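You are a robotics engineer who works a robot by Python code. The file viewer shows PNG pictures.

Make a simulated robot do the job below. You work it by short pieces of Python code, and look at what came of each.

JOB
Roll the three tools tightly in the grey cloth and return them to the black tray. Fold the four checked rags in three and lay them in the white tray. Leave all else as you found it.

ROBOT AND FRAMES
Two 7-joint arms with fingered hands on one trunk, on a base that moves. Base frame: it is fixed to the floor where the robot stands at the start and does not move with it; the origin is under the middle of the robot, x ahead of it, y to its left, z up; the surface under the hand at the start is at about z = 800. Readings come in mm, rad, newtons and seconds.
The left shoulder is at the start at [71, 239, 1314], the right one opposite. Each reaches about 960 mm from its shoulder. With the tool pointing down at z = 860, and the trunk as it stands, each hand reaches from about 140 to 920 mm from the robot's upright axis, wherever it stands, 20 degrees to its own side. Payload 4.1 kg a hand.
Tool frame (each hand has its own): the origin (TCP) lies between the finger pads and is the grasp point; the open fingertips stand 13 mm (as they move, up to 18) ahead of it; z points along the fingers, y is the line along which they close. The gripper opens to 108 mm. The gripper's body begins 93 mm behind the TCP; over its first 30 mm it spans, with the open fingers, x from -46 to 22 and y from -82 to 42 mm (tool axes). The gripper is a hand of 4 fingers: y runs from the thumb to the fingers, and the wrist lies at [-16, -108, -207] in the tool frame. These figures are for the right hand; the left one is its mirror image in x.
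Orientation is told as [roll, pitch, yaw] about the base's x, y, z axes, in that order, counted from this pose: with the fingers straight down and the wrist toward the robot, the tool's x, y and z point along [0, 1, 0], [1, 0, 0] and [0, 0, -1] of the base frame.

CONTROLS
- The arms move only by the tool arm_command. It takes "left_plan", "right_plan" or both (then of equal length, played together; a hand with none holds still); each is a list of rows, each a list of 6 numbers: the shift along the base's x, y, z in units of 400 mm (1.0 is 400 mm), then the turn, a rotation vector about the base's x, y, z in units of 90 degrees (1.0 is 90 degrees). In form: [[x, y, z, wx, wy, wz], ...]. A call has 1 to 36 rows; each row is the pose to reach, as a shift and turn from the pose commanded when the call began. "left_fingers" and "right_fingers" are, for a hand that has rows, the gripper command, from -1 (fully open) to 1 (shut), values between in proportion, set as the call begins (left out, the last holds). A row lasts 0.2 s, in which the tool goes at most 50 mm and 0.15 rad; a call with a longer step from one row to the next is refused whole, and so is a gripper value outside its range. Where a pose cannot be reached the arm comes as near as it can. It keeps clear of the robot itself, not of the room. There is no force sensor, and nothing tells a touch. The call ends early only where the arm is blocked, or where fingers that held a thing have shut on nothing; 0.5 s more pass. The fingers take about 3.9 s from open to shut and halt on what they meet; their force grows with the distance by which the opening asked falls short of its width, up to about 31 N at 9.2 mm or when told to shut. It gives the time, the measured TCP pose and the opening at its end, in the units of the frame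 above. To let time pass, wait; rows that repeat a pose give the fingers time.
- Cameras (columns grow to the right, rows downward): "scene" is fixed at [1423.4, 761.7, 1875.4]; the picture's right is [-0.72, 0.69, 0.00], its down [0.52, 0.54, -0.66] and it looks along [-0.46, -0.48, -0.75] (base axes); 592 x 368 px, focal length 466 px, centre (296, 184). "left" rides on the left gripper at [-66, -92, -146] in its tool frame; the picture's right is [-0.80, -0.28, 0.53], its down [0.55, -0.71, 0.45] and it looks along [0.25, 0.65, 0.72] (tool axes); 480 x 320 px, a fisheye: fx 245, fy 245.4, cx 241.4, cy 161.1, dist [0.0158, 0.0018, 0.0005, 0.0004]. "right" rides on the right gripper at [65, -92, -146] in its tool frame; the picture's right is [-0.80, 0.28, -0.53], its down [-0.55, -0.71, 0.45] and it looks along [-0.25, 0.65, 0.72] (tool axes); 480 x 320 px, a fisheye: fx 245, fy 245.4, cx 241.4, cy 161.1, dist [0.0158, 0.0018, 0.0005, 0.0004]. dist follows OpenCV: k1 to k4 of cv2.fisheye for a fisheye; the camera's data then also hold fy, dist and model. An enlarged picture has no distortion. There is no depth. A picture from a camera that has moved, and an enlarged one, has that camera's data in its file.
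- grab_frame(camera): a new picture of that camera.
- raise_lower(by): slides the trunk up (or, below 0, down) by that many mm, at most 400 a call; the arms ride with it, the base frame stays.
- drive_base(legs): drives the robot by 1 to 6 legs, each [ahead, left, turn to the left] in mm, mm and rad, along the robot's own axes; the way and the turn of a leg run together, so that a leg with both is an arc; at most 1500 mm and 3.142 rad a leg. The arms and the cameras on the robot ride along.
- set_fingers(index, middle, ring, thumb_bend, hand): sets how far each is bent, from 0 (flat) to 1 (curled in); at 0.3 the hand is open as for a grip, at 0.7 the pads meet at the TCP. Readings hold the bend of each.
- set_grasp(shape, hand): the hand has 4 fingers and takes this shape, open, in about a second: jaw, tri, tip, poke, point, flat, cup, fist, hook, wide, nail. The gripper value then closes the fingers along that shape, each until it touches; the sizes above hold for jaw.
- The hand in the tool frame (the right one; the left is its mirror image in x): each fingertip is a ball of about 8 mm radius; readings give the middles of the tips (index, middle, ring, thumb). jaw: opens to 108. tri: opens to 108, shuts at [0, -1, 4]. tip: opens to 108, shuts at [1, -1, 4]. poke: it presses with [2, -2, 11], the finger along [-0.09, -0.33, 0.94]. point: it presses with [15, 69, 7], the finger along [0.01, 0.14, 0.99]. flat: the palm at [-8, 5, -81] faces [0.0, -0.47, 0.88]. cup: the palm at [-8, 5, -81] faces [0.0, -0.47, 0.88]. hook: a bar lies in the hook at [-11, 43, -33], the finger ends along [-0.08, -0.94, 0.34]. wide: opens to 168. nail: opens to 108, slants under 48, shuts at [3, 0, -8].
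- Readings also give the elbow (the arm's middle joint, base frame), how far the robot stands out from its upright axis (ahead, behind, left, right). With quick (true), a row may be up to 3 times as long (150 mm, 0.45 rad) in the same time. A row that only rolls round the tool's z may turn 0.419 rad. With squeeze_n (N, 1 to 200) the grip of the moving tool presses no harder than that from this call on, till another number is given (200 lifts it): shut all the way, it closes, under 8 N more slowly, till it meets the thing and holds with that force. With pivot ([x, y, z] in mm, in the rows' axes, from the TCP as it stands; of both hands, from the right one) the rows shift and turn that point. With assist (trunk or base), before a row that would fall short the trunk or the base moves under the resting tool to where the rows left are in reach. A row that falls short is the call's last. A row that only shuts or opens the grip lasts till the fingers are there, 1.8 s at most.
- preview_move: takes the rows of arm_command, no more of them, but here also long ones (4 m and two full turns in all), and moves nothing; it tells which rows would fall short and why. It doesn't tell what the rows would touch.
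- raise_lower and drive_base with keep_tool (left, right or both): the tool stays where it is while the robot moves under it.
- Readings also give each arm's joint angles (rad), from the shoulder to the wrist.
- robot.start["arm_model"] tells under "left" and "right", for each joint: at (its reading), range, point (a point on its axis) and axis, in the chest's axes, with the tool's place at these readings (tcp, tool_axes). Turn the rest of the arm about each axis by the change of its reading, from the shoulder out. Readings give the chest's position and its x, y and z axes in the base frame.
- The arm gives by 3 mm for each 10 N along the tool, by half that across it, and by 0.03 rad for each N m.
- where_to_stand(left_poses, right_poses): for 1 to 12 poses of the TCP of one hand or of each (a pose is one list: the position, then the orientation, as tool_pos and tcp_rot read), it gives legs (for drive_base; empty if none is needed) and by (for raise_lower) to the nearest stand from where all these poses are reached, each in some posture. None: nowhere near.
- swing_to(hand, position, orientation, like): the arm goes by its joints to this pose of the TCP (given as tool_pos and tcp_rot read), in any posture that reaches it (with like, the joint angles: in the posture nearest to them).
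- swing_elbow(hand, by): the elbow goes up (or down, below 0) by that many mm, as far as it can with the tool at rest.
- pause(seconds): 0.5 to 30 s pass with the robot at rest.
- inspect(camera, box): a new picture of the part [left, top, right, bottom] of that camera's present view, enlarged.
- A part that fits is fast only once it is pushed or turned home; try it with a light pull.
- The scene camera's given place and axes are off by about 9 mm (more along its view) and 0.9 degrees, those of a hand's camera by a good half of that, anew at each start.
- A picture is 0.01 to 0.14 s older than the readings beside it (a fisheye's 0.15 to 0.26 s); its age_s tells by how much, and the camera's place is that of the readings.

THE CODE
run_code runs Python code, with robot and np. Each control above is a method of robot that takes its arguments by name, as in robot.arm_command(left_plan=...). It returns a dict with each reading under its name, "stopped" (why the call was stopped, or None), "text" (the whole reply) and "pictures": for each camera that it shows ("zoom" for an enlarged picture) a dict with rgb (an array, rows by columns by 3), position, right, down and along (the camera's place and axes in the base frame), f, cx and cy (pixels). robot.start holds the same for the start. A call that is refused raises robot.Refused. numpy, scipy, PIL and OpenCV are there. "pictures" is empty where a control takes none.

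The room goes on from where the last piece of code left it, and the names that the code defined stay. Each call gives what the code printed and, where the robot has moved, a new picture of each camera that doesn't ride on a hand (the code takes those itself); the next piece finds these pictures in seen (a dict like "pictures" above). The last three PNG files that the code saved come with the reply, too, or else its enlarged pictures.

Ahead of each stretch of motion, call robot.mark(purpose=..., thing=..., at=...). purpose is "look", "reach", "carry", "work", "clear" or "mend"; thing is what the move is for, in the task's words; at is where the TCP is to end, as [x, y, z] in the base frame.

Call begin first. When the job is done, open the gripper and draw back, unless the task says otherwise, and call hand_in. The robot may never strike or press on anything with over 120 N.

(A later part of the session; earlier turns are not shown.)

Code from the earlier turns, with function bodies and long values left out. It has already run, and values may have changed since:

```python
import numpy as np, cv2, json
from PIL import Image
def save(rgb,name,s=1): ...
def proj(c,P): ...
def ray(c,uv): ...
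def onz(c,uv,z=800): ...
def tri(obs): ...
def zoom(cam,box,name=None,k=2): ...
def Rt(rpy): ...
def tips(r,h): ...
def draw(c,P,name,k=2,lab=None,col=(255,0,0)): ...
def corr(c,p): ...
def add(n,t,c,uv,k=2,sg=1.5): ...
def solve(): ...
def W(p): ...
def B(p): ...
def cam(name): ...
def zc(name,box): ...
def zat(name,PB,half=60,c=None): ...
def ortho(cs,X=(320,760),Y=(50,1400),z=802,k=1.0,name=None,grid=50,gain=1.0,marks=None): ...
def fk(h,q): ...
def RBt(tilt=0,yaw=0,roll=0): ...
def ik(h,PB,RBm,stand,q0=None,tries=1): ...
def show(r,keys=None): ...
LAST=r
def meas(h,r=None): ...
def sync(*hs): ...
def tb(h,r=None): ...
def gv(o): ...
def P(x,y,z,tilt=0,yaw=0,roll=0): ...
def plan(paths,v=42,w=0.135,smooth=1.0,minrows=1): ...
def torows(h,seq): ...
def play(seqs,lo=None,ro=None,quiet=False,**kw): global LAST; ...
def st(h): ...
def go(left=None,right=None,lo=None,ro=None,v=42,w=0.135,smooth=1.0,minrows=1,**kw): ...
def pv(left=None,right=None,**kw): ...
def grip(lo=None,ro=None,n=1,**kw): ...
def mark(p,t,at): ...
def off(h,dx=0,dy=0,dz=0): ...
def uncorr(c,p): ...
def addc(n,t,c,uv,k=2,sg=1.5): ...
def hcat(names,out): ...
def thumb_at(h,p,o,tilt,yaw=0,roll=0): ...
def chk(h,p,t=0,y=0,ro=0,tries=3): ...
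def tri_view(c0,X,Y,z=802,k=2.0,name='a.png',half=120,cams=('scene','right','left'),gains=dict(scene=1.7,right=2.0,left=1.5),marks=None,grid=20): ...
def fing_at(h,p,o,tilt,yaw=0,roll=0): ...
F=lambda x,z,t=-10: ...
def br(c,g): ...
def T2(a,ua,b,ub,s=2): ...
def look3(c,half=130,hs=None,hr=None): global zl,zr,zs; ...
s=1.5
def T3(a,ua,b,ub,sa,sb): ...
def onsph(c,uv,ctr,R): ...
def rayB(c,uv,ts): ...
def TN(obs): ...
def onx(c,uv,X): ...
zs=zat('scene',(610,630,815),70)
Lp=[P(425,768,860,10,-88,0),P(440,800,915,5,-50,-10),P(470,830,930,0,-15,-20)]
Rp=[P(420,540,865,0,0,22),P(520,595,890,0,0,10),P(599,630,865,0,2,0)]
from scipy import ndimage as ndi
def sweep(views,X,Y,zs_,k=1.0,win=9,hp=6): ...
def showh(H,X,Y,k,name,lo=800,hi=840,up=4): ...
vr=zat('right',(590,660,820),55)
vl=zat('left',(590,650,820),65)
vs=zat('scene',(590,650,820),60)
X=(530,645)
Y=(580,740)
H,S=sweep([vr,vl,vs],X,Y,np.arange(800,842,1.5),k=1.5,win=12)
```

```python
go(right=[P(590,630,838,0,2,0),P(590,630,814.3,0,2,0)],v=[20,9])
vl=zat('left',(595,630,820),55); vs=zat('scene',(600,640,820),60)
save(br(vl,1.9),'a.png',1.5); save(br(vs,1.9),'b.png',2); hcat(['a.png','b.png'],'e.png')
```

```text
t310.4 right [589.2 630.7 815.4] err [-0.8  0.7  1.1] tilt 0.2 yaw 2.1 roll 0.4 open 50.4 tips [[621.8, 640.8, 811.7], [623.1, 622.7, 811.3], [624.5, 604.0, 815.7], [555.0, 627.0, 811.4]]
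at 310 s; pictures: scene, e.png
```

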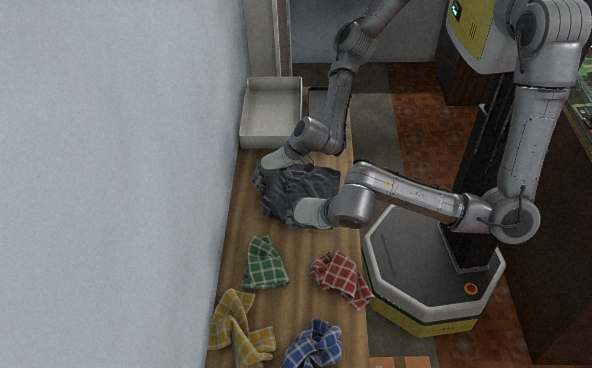

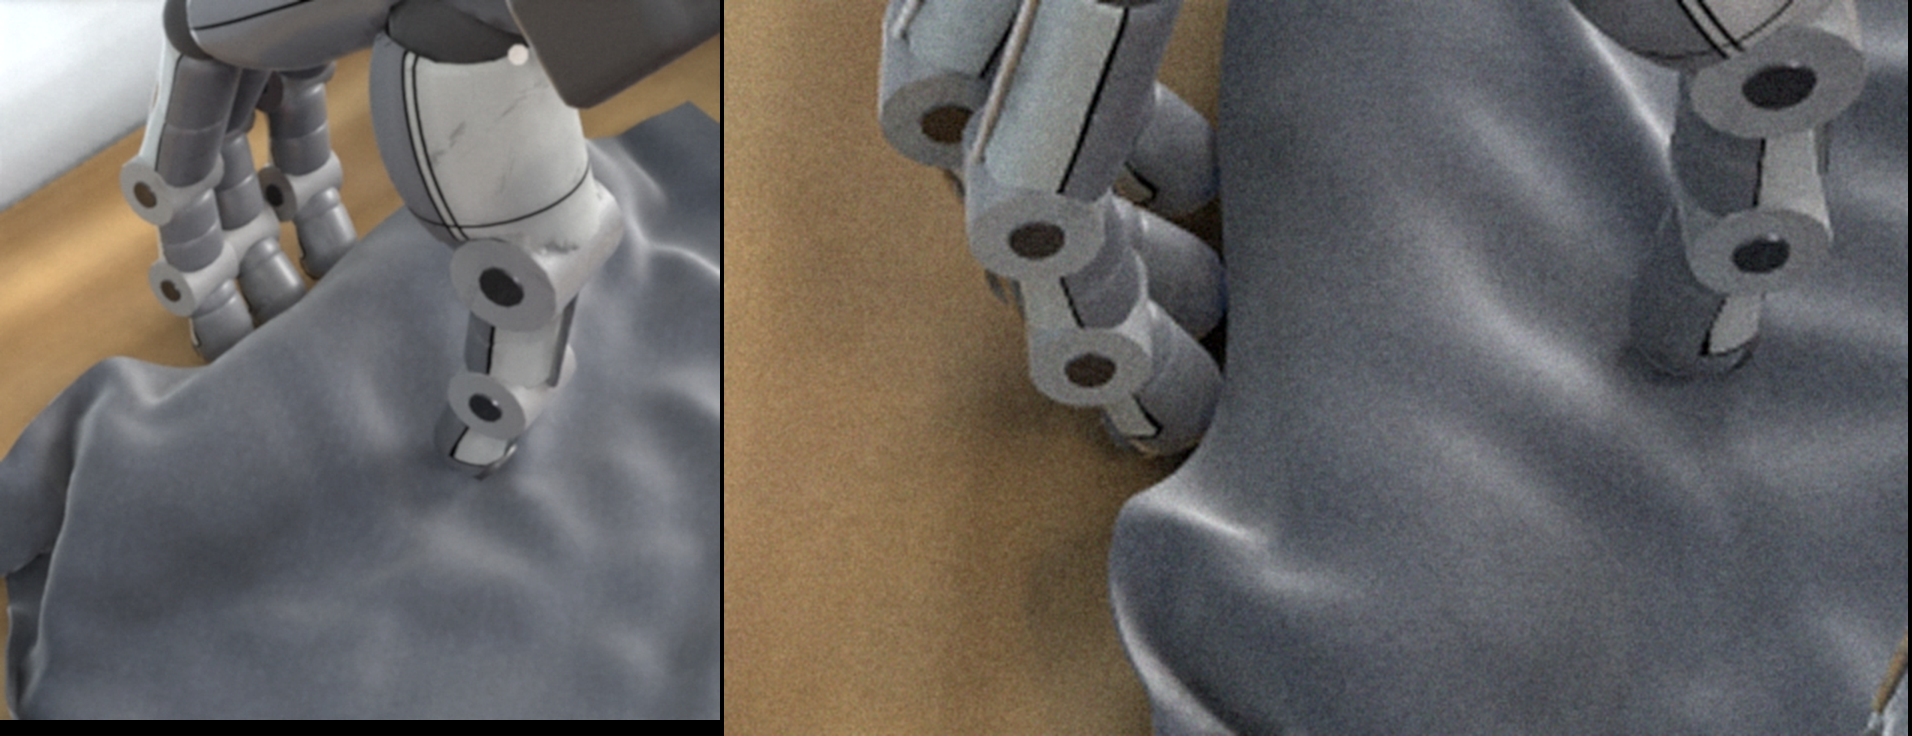

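```python
go(right=[P(599,630,814,0,2,0)],ro=10,minrows=5,squeeze_n=14)
grip(ro=10,n=1)
vl=zat('left',(595,630,820),55); vs=zat('scene',(600,640,820),60); vr=zat('right',(595,650,820),55)
save(br(vl,1.9),'a.png',1.5); save(br(vs,1.9),'b.png',2); hcat(['a.png','b.png'],'e.png'); save(br(vr,2.2),'c.png',1.5)
```

```text
t311.9 right [598.7 630.  815.1] err [-0.3 -0.   1.1] tilt 0.2 yaw 2.1 roll 0.4 open 19.5 tips [[613.8, 639.8, 811.2], [614.6, 621.0, 811.0], [615.9, 602.6, 815.6], [579.9, 628.1, 811.9]]
t312.6 right [598.8 630.  815.5] err [-0.2  0.   1.5] tilt 0.2 yaw 2.1 roll 0.4 open 17.1 tips [[614.9, 638.4, 811.3], [615.6, 620.9, 811.1], [616.0, 602.6, 816.0], [580.6, 628.7, 812.4]]
at 313 s; pictures: scene, e.png, c.png
```

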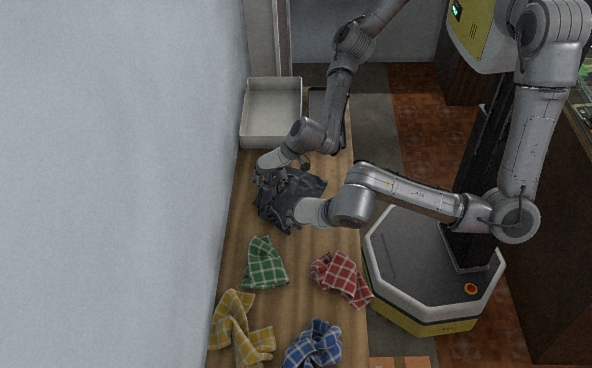

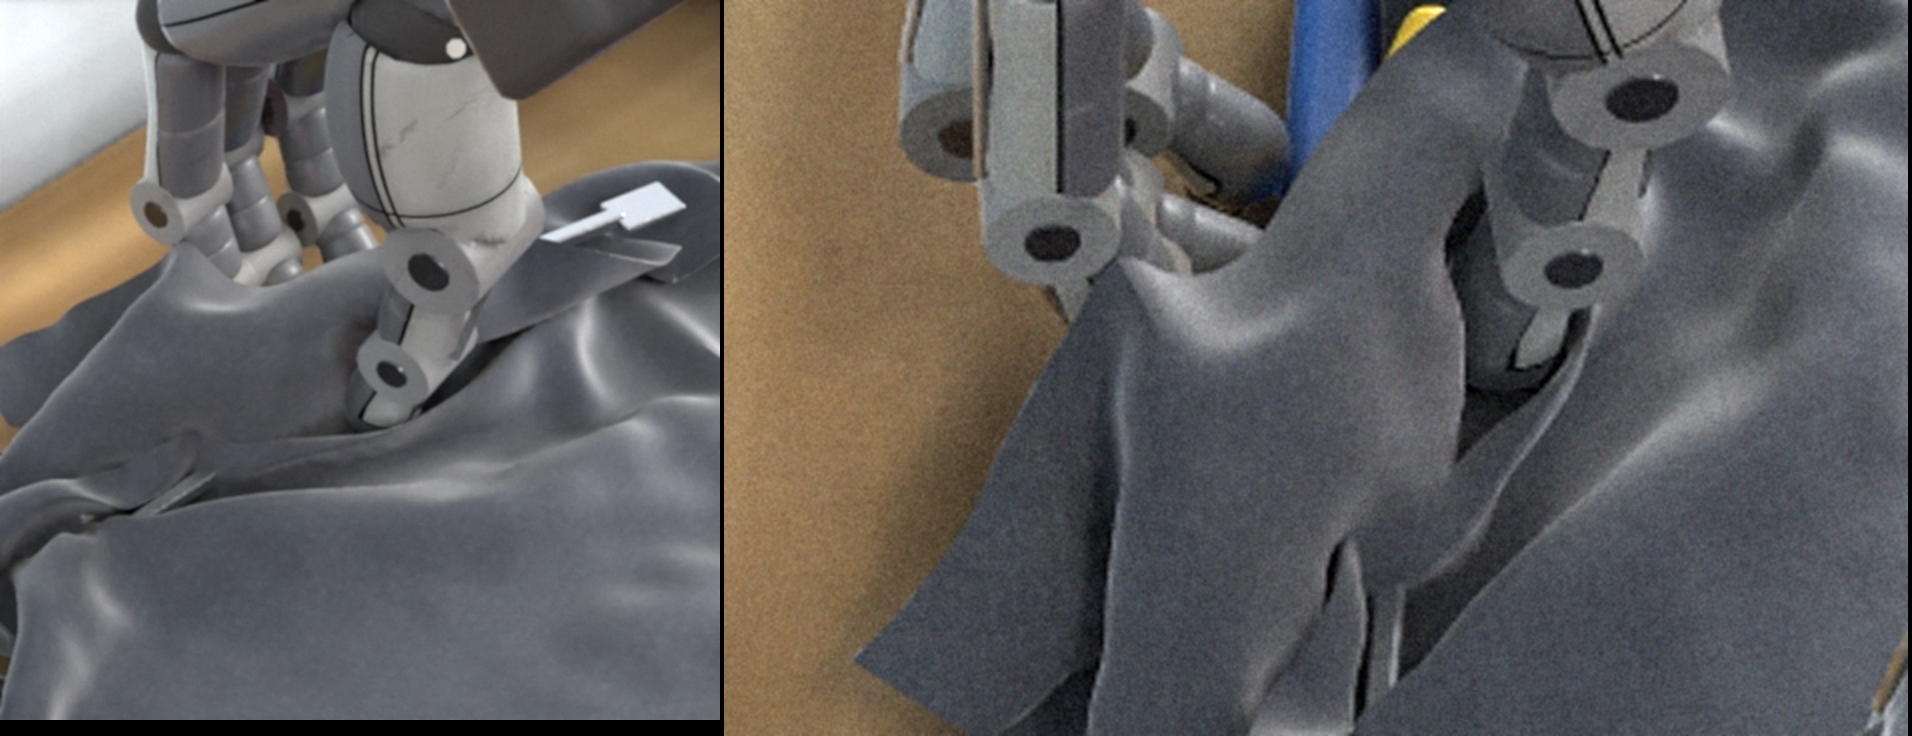

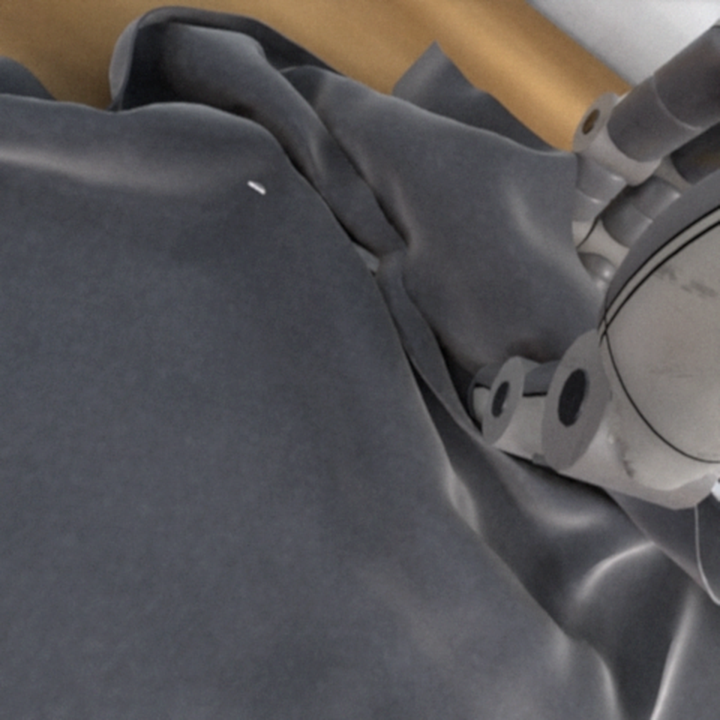

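```python
print(LAST['right_opening'])
o=tri_view([540,640],(400,660),(490,800),z=812,k=2.0,half=140,grid=20)
vl=zat('left',(585,600,820),70); vs=zat('scene',(585,620,820),90)
save(br(vl,1.9),'b.png',2); save(br(vs,1.9),'c.png',2)
```

```text
17.1
at 318 s; pictures: a.png, b.png, c.png
```

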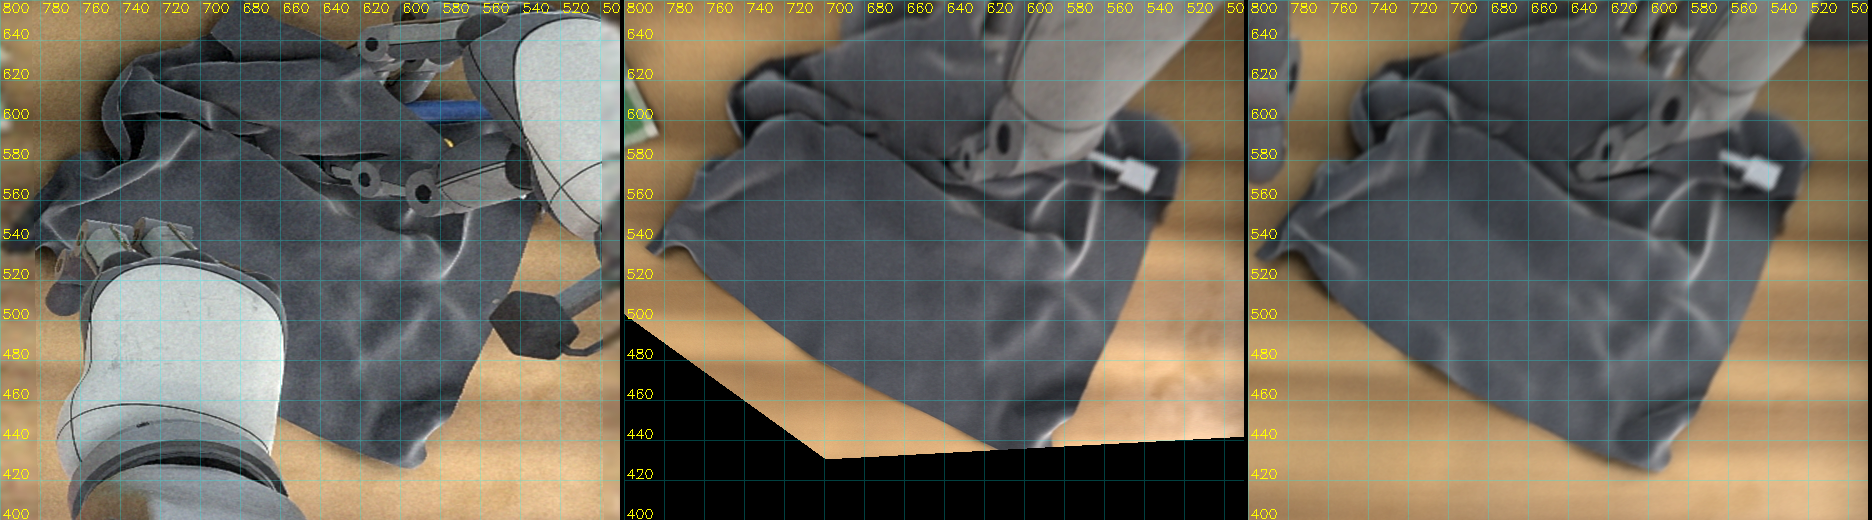

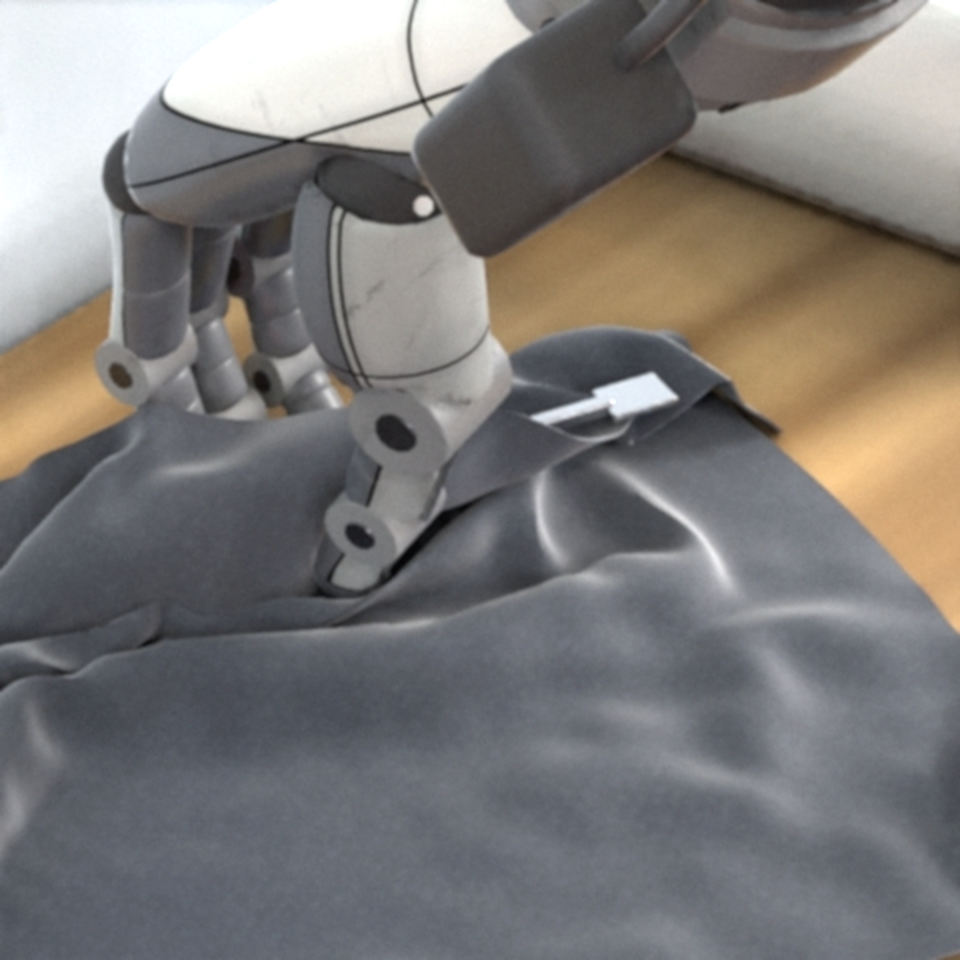

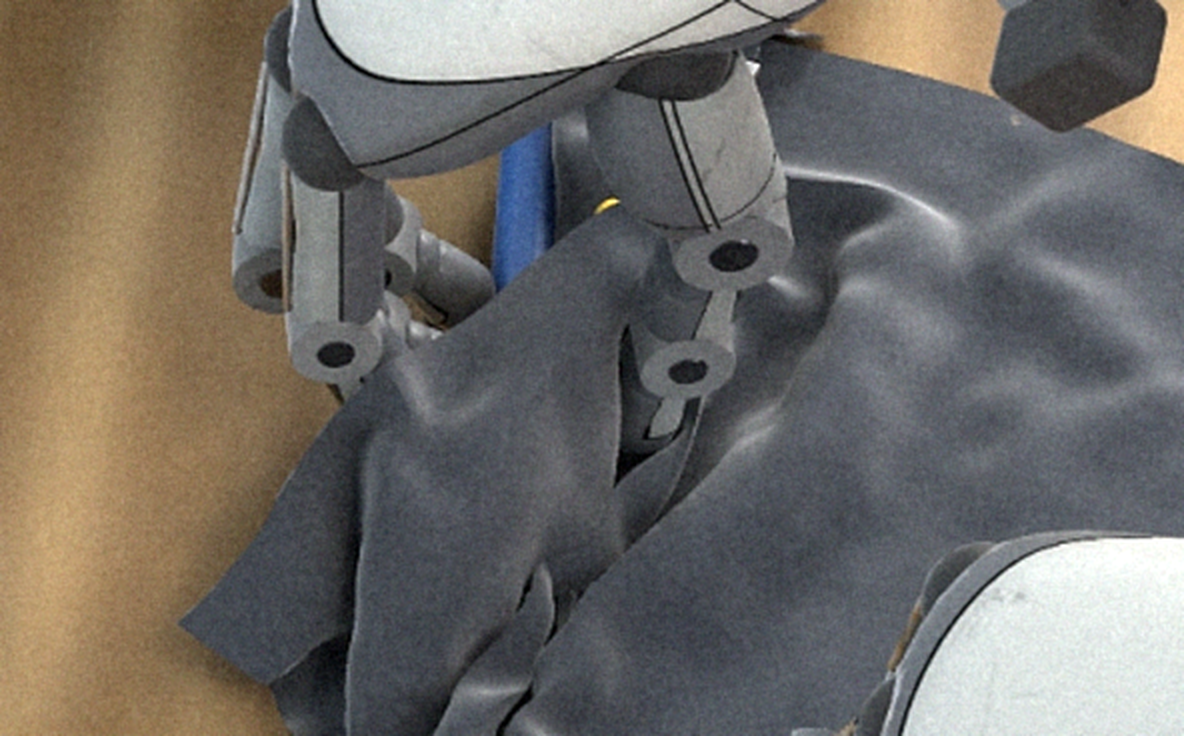

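```python
vl=zat('left',(540,770,808),40); vs=zat('scene',(540,770,808),35); vr=zat('right',(540,770,808),40)
save(br(vl,1.9),'a.png',1.5); save(br(vr,2.2),'b.png',1.5); hcat(['a.png','b.png'],'e.png'); save(br(vs,1.9),'c.png',2)
vl2=zat('left',(440,605,808),40); vs2=zat('scene',(440,605,808),35)
save(br(vl2,1.9),'a.png',1.5); save(br(vs2,1.9),'b.png',2); hcat(['a.png','b.png'],'f.png')
```

```text
at 324 s; pictures: e.png, c.png, f.png
```

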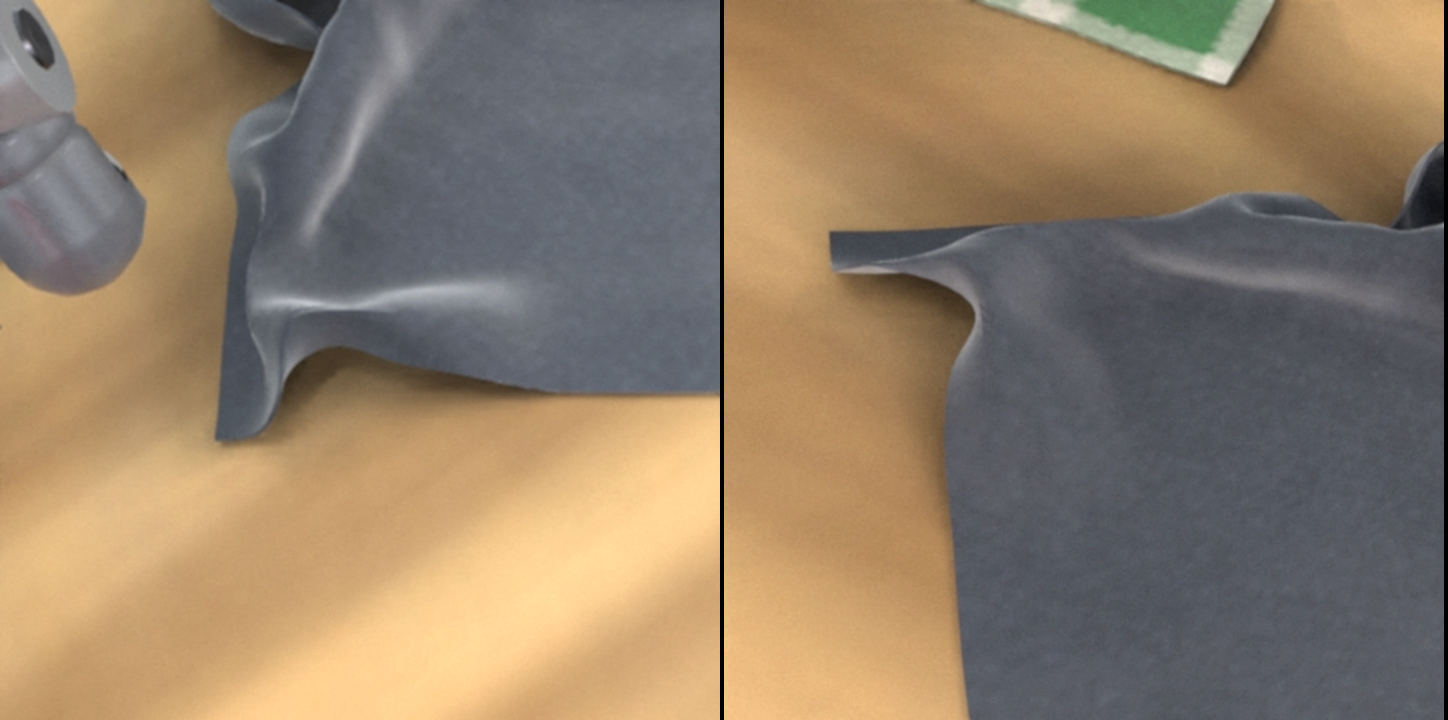

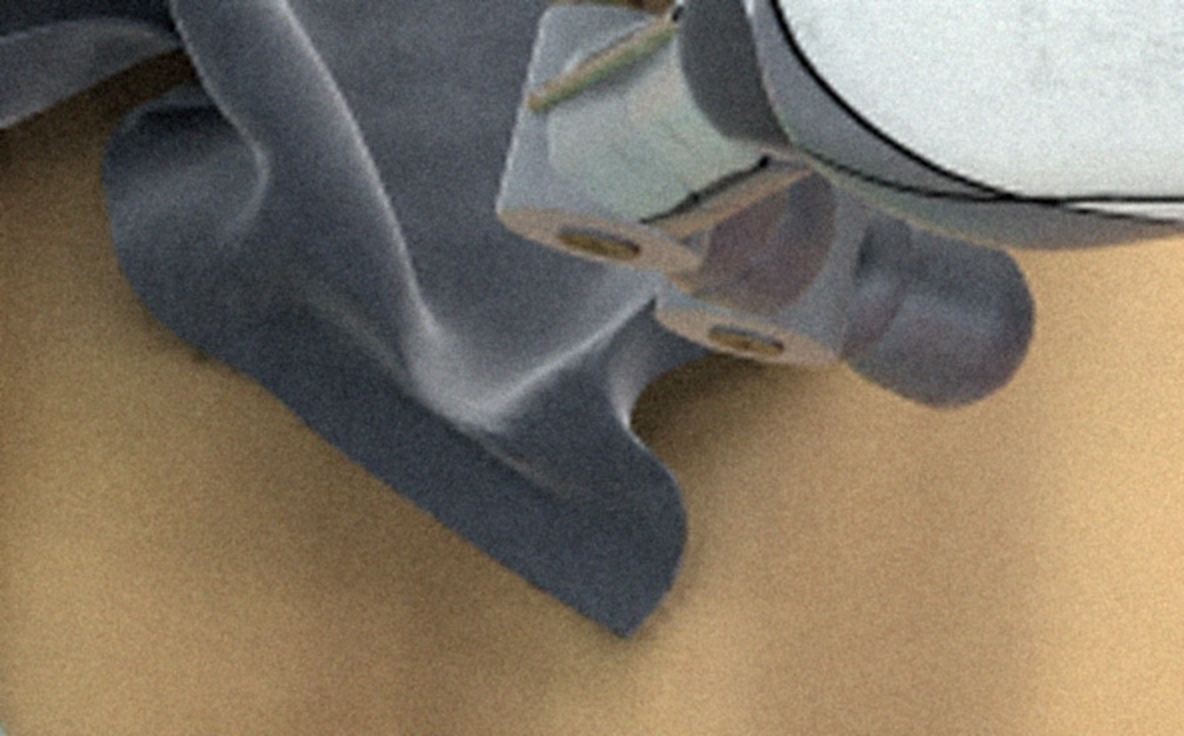

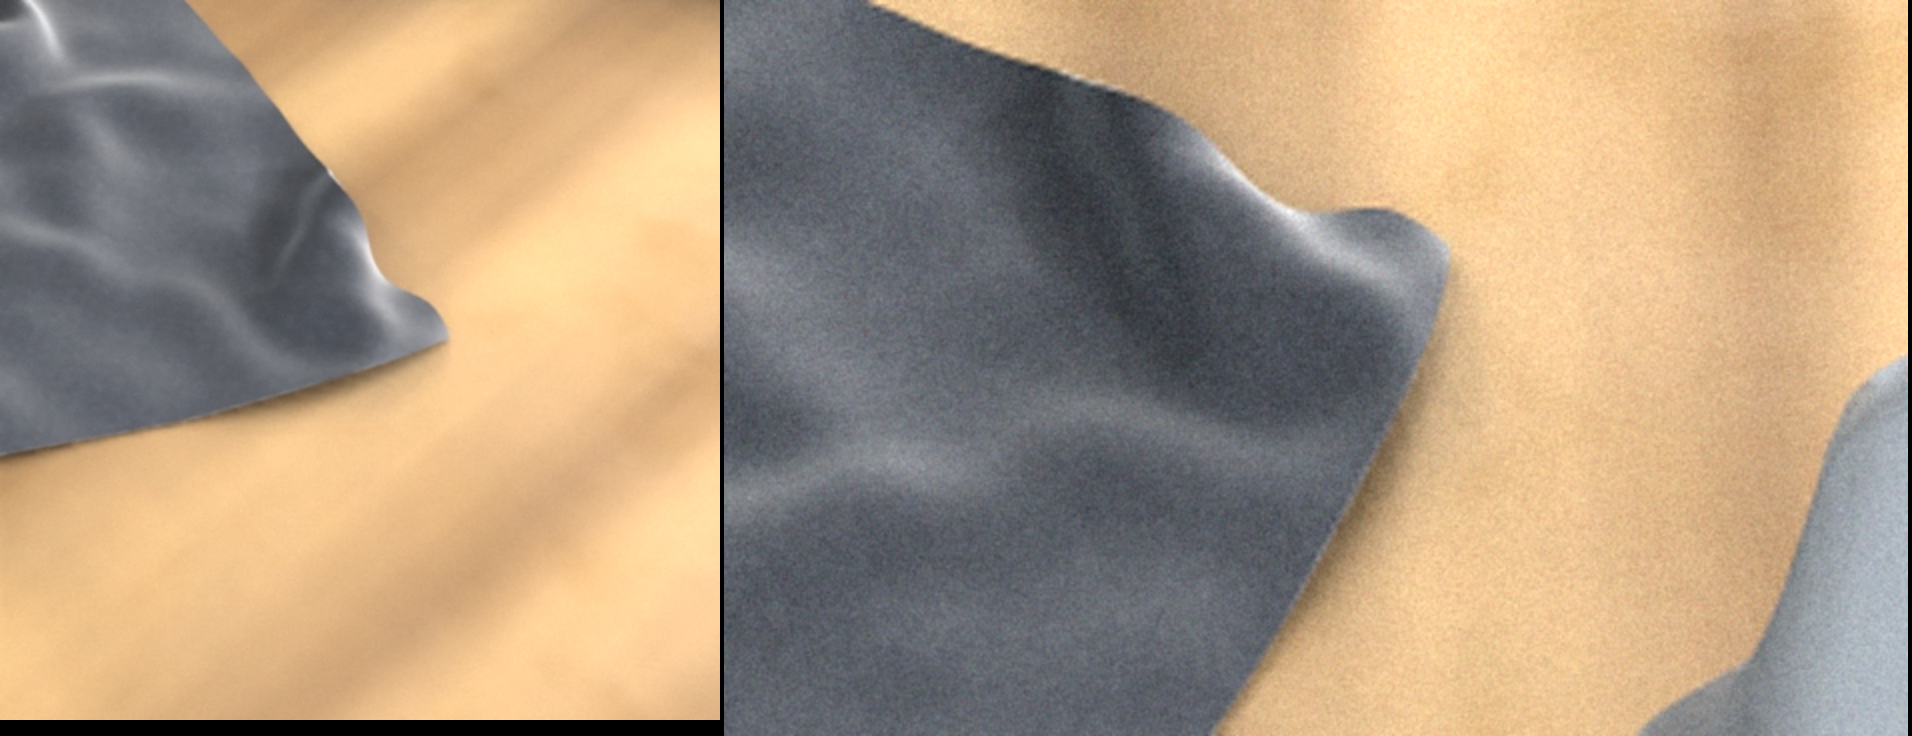

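```python
print('tip',TN([(vl,(216,440),s),(vr,(831-724,232),s),(vs,(628,636),2)]))
print('peak',TN([(vl,(252,300),s),(vr,(1000-724,232),s),(vs,(485,420),2)]))
print('arch',TN([(vl,(300,358),s),(vr,(978-724,315),s),(vs,(630,415),2)]))
print('bulge',TN([(vl,(268,420),s),(vr,(835-724,270),s),(vs,(680,490),2)]))
print('R corner',T3(vl2,(448,341),vs2,(1450-724,248),s,2))
for y,ro in ((0,-25),(20,-25),(30,-20)): chk('left',(543,778,816),0,y,ro)
```

```text
tip (array([537.5, 796. , 803.2]), array([0.2, 0.5, 0.5]))
peak (array([549.2, 778.9, 811.5]), array([0.4, 1.2, 0.8]))
arch (array([538.4, 775. , 804.8]), array([3. , 2. , 1.5]))
bulge (array([532.4, 786.9, 809.8]), array([2.1, 0.7, 1.7]))
R corner (array([426.1, 586.1, 801.5]), 0.7)
   left (543, 778, 816) 0 0 -25 [ 0.19  0.27 -0.18  1.48  0.69 -0.95  0.07] err 0.0 margin 0.67 elbow [ 100.  826. 1036.] wrist [435. 880. 997.]
   left (543, 778, 816) 0 20 -25 [ 0.11  0.06 -0.06  1.54  0.27 -0.9   0.37] err 0.0 margin 0.46 elbow [  79.  749. 1018.] wrist [406. 837. 997.]
   left (543, 778, 816) 0 30 -20 [ 0.1  -0.05 -0.04  1.53 -0.06 -0.91  0.56] err 0.0 margin 0.35 elbow [  82.  707. 1017.] wrist [ 406.  798. 1005.]
at 324 s; pictures: none, as the robot has not moved
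```

```python
mark('mend','grey cloth',(599,630,814))
grip(ro=32,n=1)
cs=cam('scene'); v0=zat('scene',(560,650,812),130,cs); l0=zat('left',(570,640,815),120)
grip(ro=10,n=1,squeeze_n=3)
print(LAST['t'],LAST['right_opening'])
v1=zat('scene',(560,650,812),130); l1=zat('left',(570,640,815),120)
save(br(v0,1.9),'a.png',1.5); save(br(v1,1.9),'b.png',1.5); hcat(['a.png','b.png'],'e.png')
save(br(l0,1.9),'a.png',1.5); save(br(l1,1.9),'b.png',1.5); hcat(['a.png','b.png'],'f.png')
```

```text
t325.3 right [598.6 630.  814.9] err [-0.4  0.   0.9] tilt 0.2 yaw 2.0 roll 0.4 open 31.2 tips [[620.9, 638.6, 811.7], [622.8, 620.7, 810.8], [624.2, 603.6, 815.2], [574.0, 627.6, 811.7]]
t326.6 right [598.5 630.  815.2] err [-0.5  0.   1.2] tilt 0.2 yaw 2.1 roll 0.4 open 18.3 tips [[615.6, 639.7, 810.2], [615.9, 621.3, 811.4], [616.4, 603.4, 814.4], [577.3, 628.5, 811.1]]
326.6 18.3
at 327 s; pictures: scene, e.png, f.png
```

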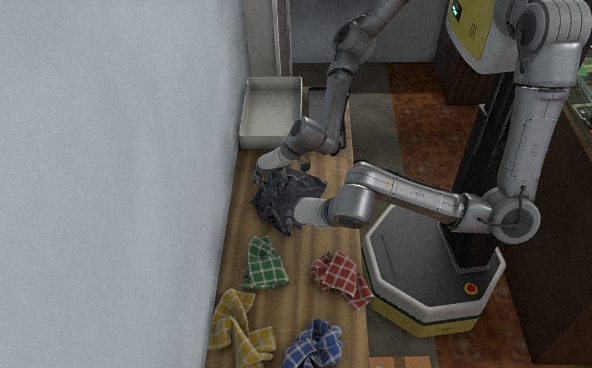

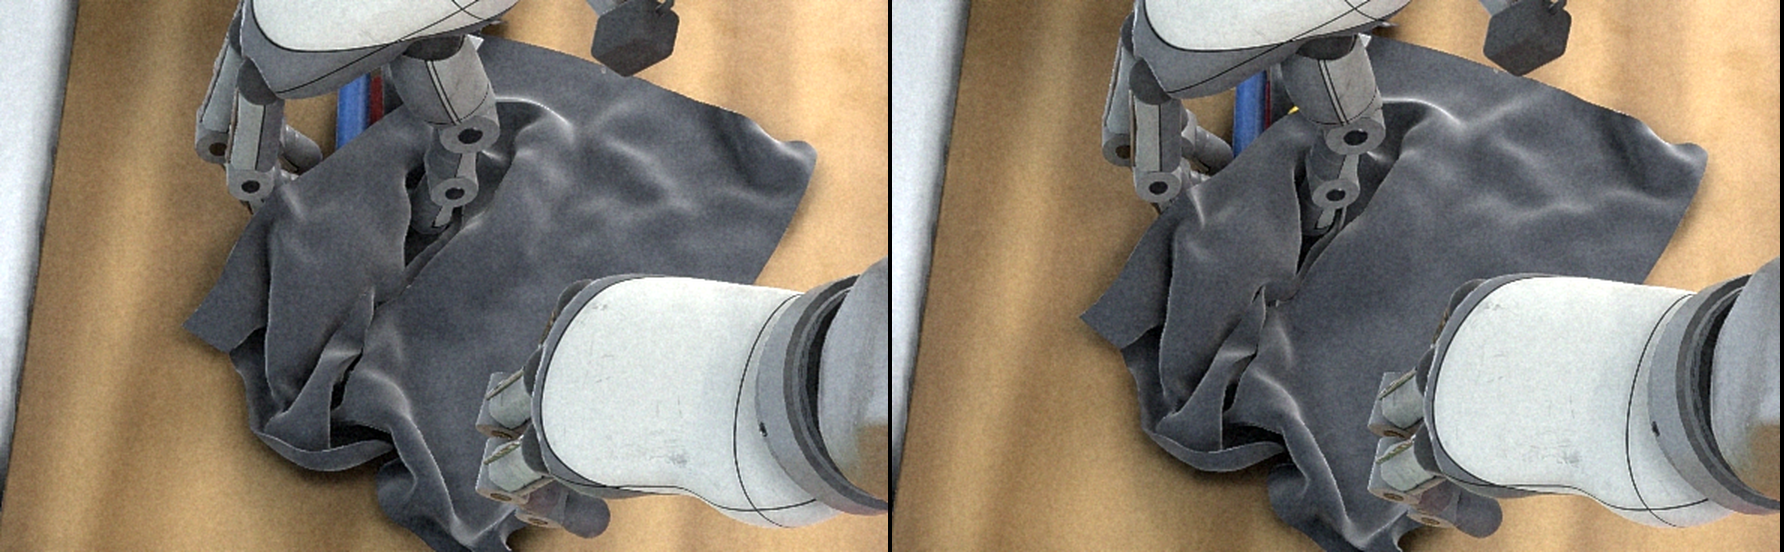

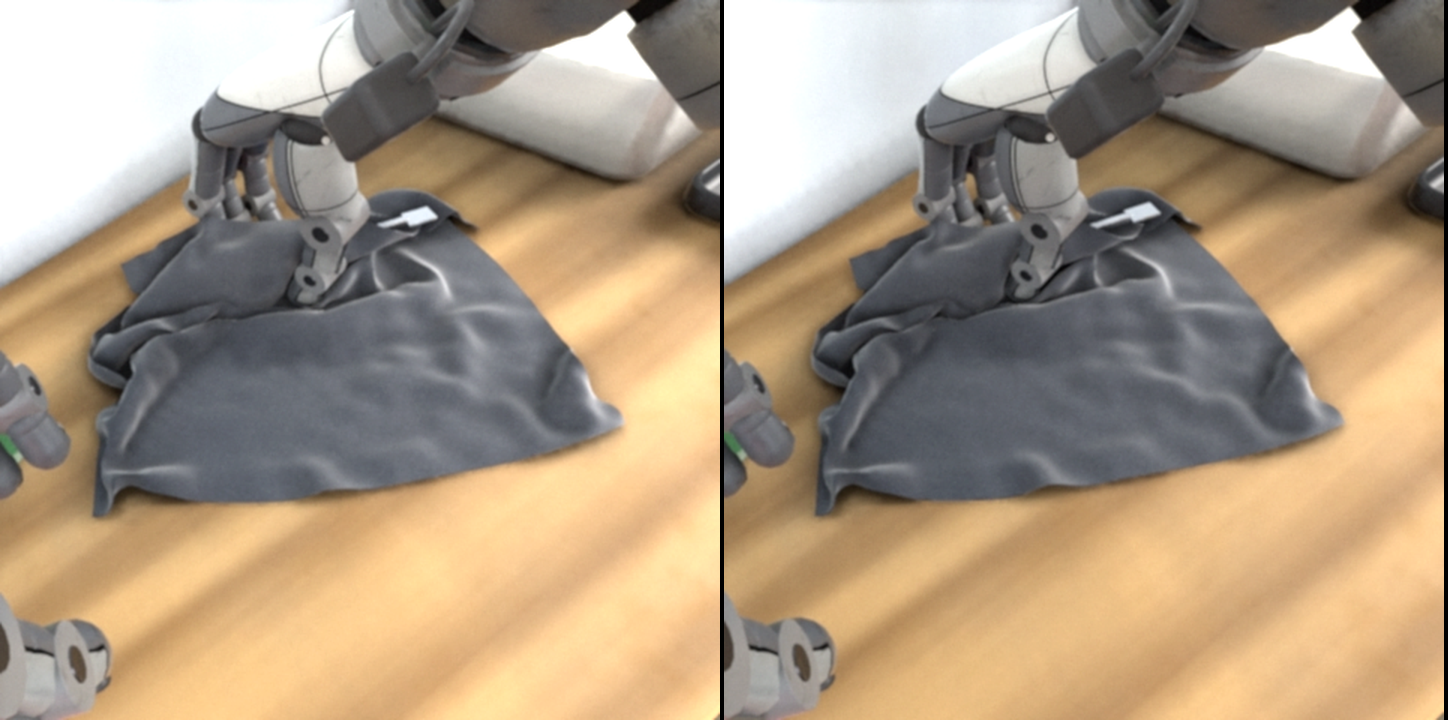

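```python
grip(ro=34,n=1,squeeze_n=14)
mark('mend','grey cloth',(545,774,811))
yw=22; d=np.array([np.cos(np.radians(yw)),np.sin(np.radians(yw))])
c=np.array([545,774.]); print('thumb',c-27*d,'fingers',c+27*d)
Lp=[P(490,820,915,0,-5,-15),P(530,790,880,0.5,15,-5),P(545,774,835,1.3,yw,0)]
Rp=[P(598,628,850,0,2,0),P(590,530,885,0,0,22),P(585,515,890,0,0,30)]
pv(left=Lp,right=Rp)
go(left=Lp,right=Rp,lo=38,v=[20,40,35])
vl=zat('left',(545,770,808),45); vs=zat('scene',(590,620,815),100); vr=zat('right',(590,600,815),80)
save(br(vl,1.9),'a.png',1.5); save(br(vr,2.2),'b.png',1.5); hcat(['a.png','b.png'],'e.png'); save(br(vs,1.9),'c.png',2)
```

```text
t328.1 right [598.6 630.1 814.8] err [-0.4  0.1  0.8] tilt 0.2 yaw 2.0 roll 0.4 open 31.5 tips [[623.8, 640.1, 811.2], [623.6, 621.8, 809.3], [624.2, 602.4, 813.1], [574.7, 627.2, 811.3]]
thumb [519.97 763.89] fingers [570.03 784.11]
every row is in reach
left fingertips at the last pose, as now bent (base frame): [[957.0, 143.0, 832.0], [964.0, 159.0, 832.0], [972.0, 176.0, 836.0], [905.0, 177.0, 831.0]]
right fingertips at the last pose, as now bent (base frame): [[802.0, -60.0, 892.0], [792.0, -71.0, 882.0], [779.0, -84.0, 876.0], [760.0, -32.0, 887.0]]
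t331.0 left [545.3 773.7 834.8] err [ 0.3 -0.3 -0.2] tilt 1.2 yaw 22.1 roll -0.1 open 38.7 tips [[572.6, 777.2, 831.3], [566.7, 793.0, 832.0], [559.8, 810.4, 835.2], [519.7, 765.7, 831.2]]
t331.0 right [584.6 515.1 891. ] err [-0.4  0.1  1. ] tilt 0.1 yaw -0.1 roll 30.2 open 31.8 tips [[610.2, 524.8, 892.3], [609.3, 509.8, 881.7], [610.1, 491.1, 876.3], [560.6, 515.0, 887.0]]
at 331 s; pictures: scene, e.png, c.png
```

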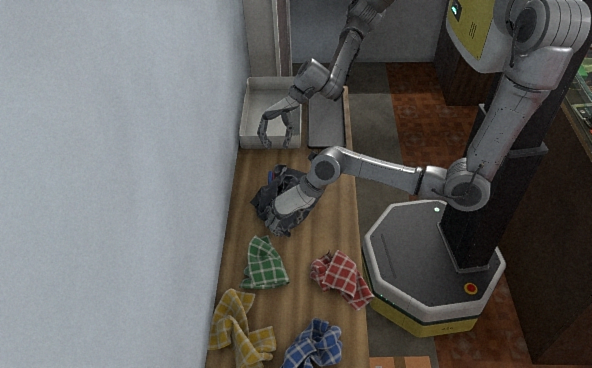

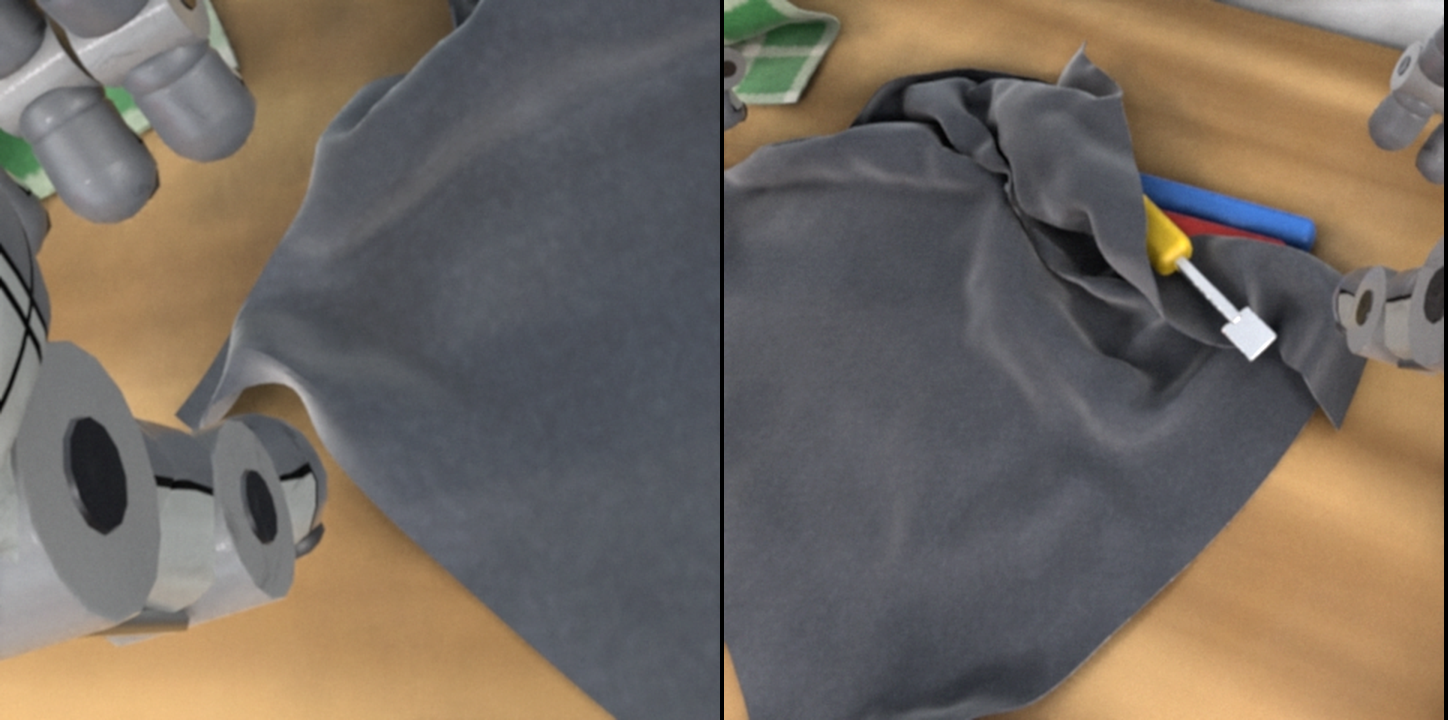

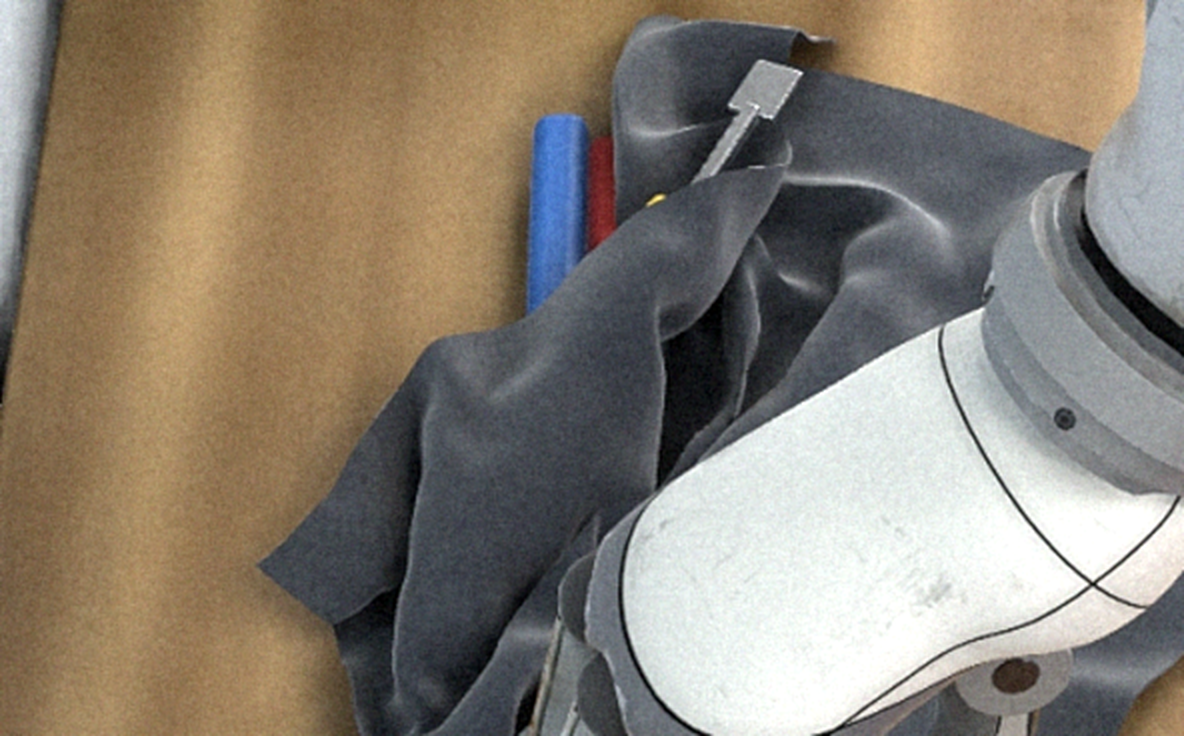

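```python
go(left=[P(546,769,820,1.3,yw,0),P(546,769,811.2,1.3,yw,0)],v=[14,6])
grip(lo=0,n=1,squeeze_n=10)
grip(lo=0,n=1)
go(left=[P(535,775,840,1.3,15,-8)],v=14)
vl=zat('left',(540,770,825),45); vr=zat('right',(560,720,815),80)
save(br(vl,1.9),'a.png',1.5); save(br(vr,2.2),'b.png',1.5); hcat(['a.png','b.png'],'e.png')
```

```text
t332.1 left [546.4 769.3 813.3] err [0.4 0.3 2.1] tilt 1.2 yaw 22.1 roll -0.1 open 39.0 tips [[573.6, 772.8, 809.8], [567.8, 788.5, 810.5], [560.8, 806.0, 813.7], [520.8, 761.2, 809.7]]
t335.0 left [546.5 768.3 814.5] err [ 0.5 -0.7  3.3] tilt 1.0 yaw 22.1 roll -0.2 open 0.0 tips [[551.7, 761.5, 810.9], [544.3, 777.9, 808.9], [535.4, 794.1, 814.5], [536.1, 764.3, 809.2]]
t335.8 left [546.5 768.3 814.4] err [ 0.5 -0.7  3.2] tilt 1.1 yaw 22.1 roll -0.2 open 0.0 tips [[551.7, 761.5, 810.8], [544.3, 777.9, 808.8], [535.4, 794.1, 814.4], [536.1, 764.3, 809.1]]
t337.2 left [535.4 775.3 840.5] err [0.4 0.3 0.5] tilt 1.5 yaw 15.3 roll -8.0 open 0.0 tips [[539.8, 767.5, 838.1], [534.6, 784.3, 833.6], [527.5, 802.0, 836.7], [526.6, 770.6, 835.3]]
at 337 s; pictures: scene, e.png
```

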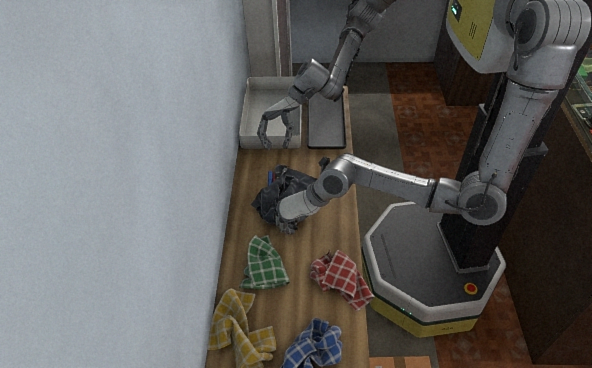

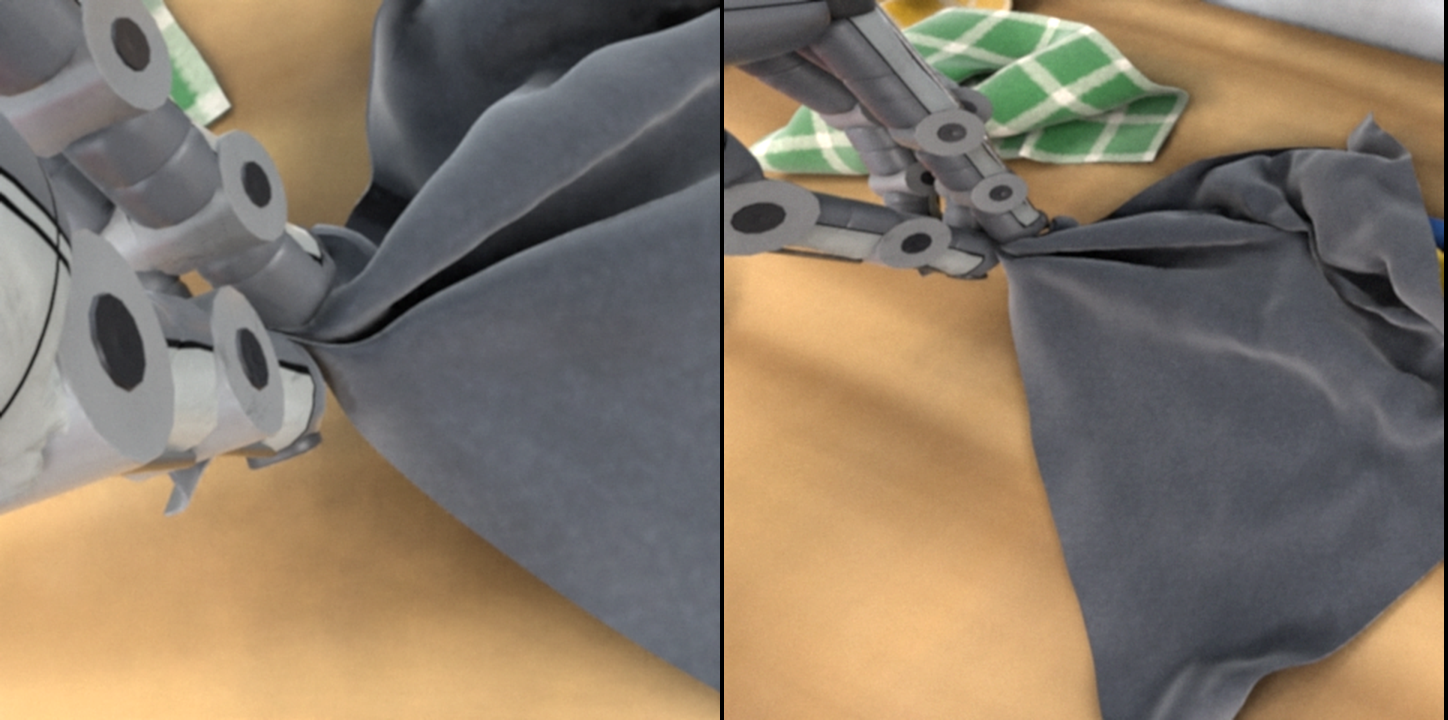

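```python
mark('mend','grey cloth',(510,870,870))
go(left=[P(510,860,868,0,0,-28)],v=14)
vl=zat('left',(580,680,815),110); vr=zat('right',(590,650,815),100)
save(br(vl,1.9),'a.png',1.5); save(br(vr,2.2),'b.png',1.5); hcat(['a.png','b.png'],'e.png')
```

```text
t340.0 left [510.1 859.8 868.5] err [ 0.1 -0.2  0.5] tilt -0.0 yaw 0.4 roll -27.9 open 0.0 tips [[513.4, 848.6, 868.9], [511.6, 865.8, 859.0], [509.3, 884.6, 855.5], [500.3, 855.9, 864.7]]
at 340 s; pictures: scene, e.png
```

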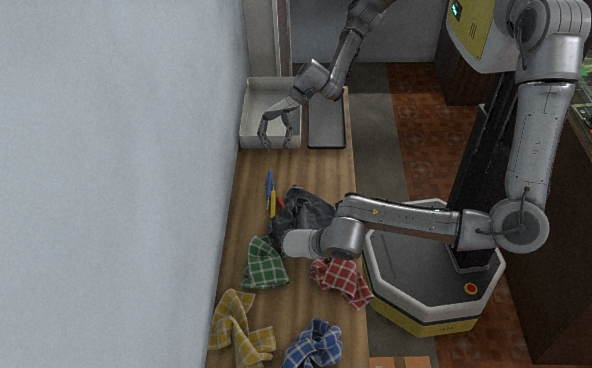

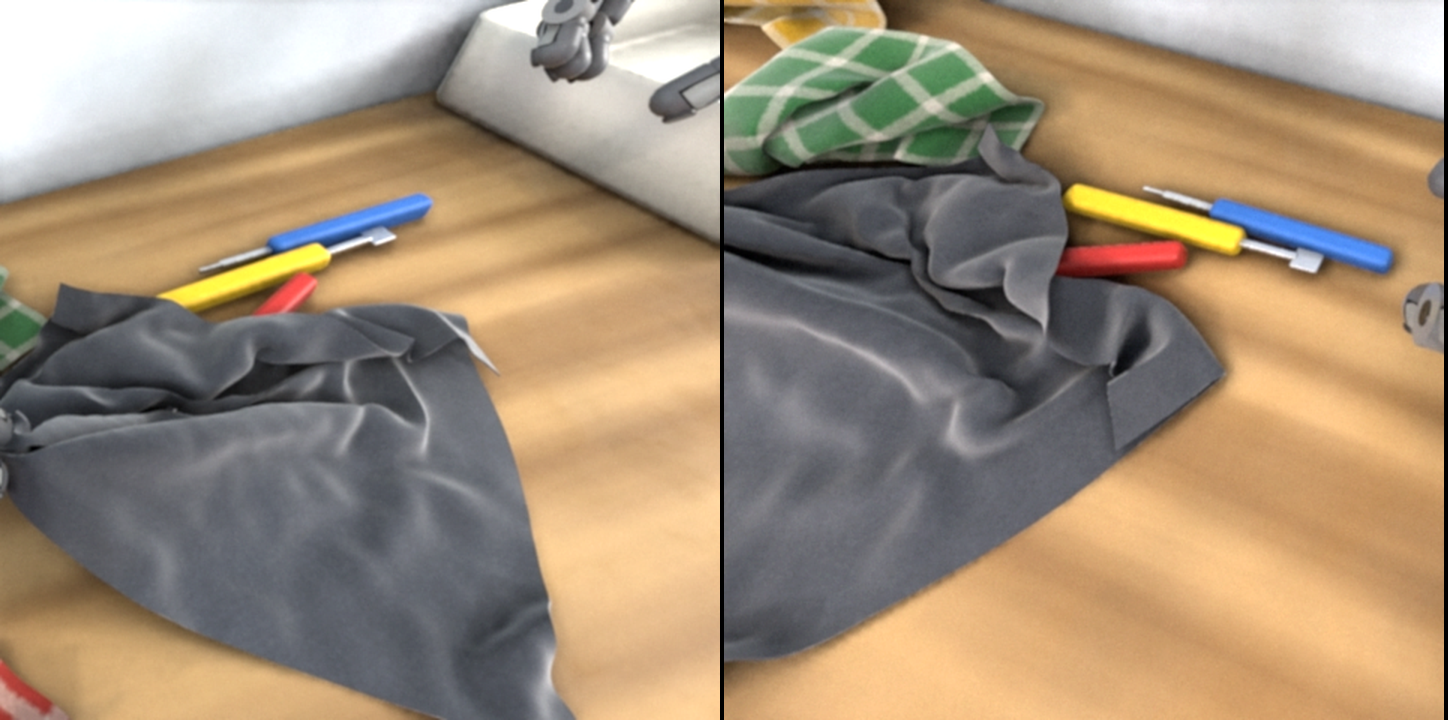

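```python
o=tri_view([585,650],(520,640),(530,760),z=811,k=2.7,half=100,grid=10)
```

```text
at 340 s; pictures: a.png
```

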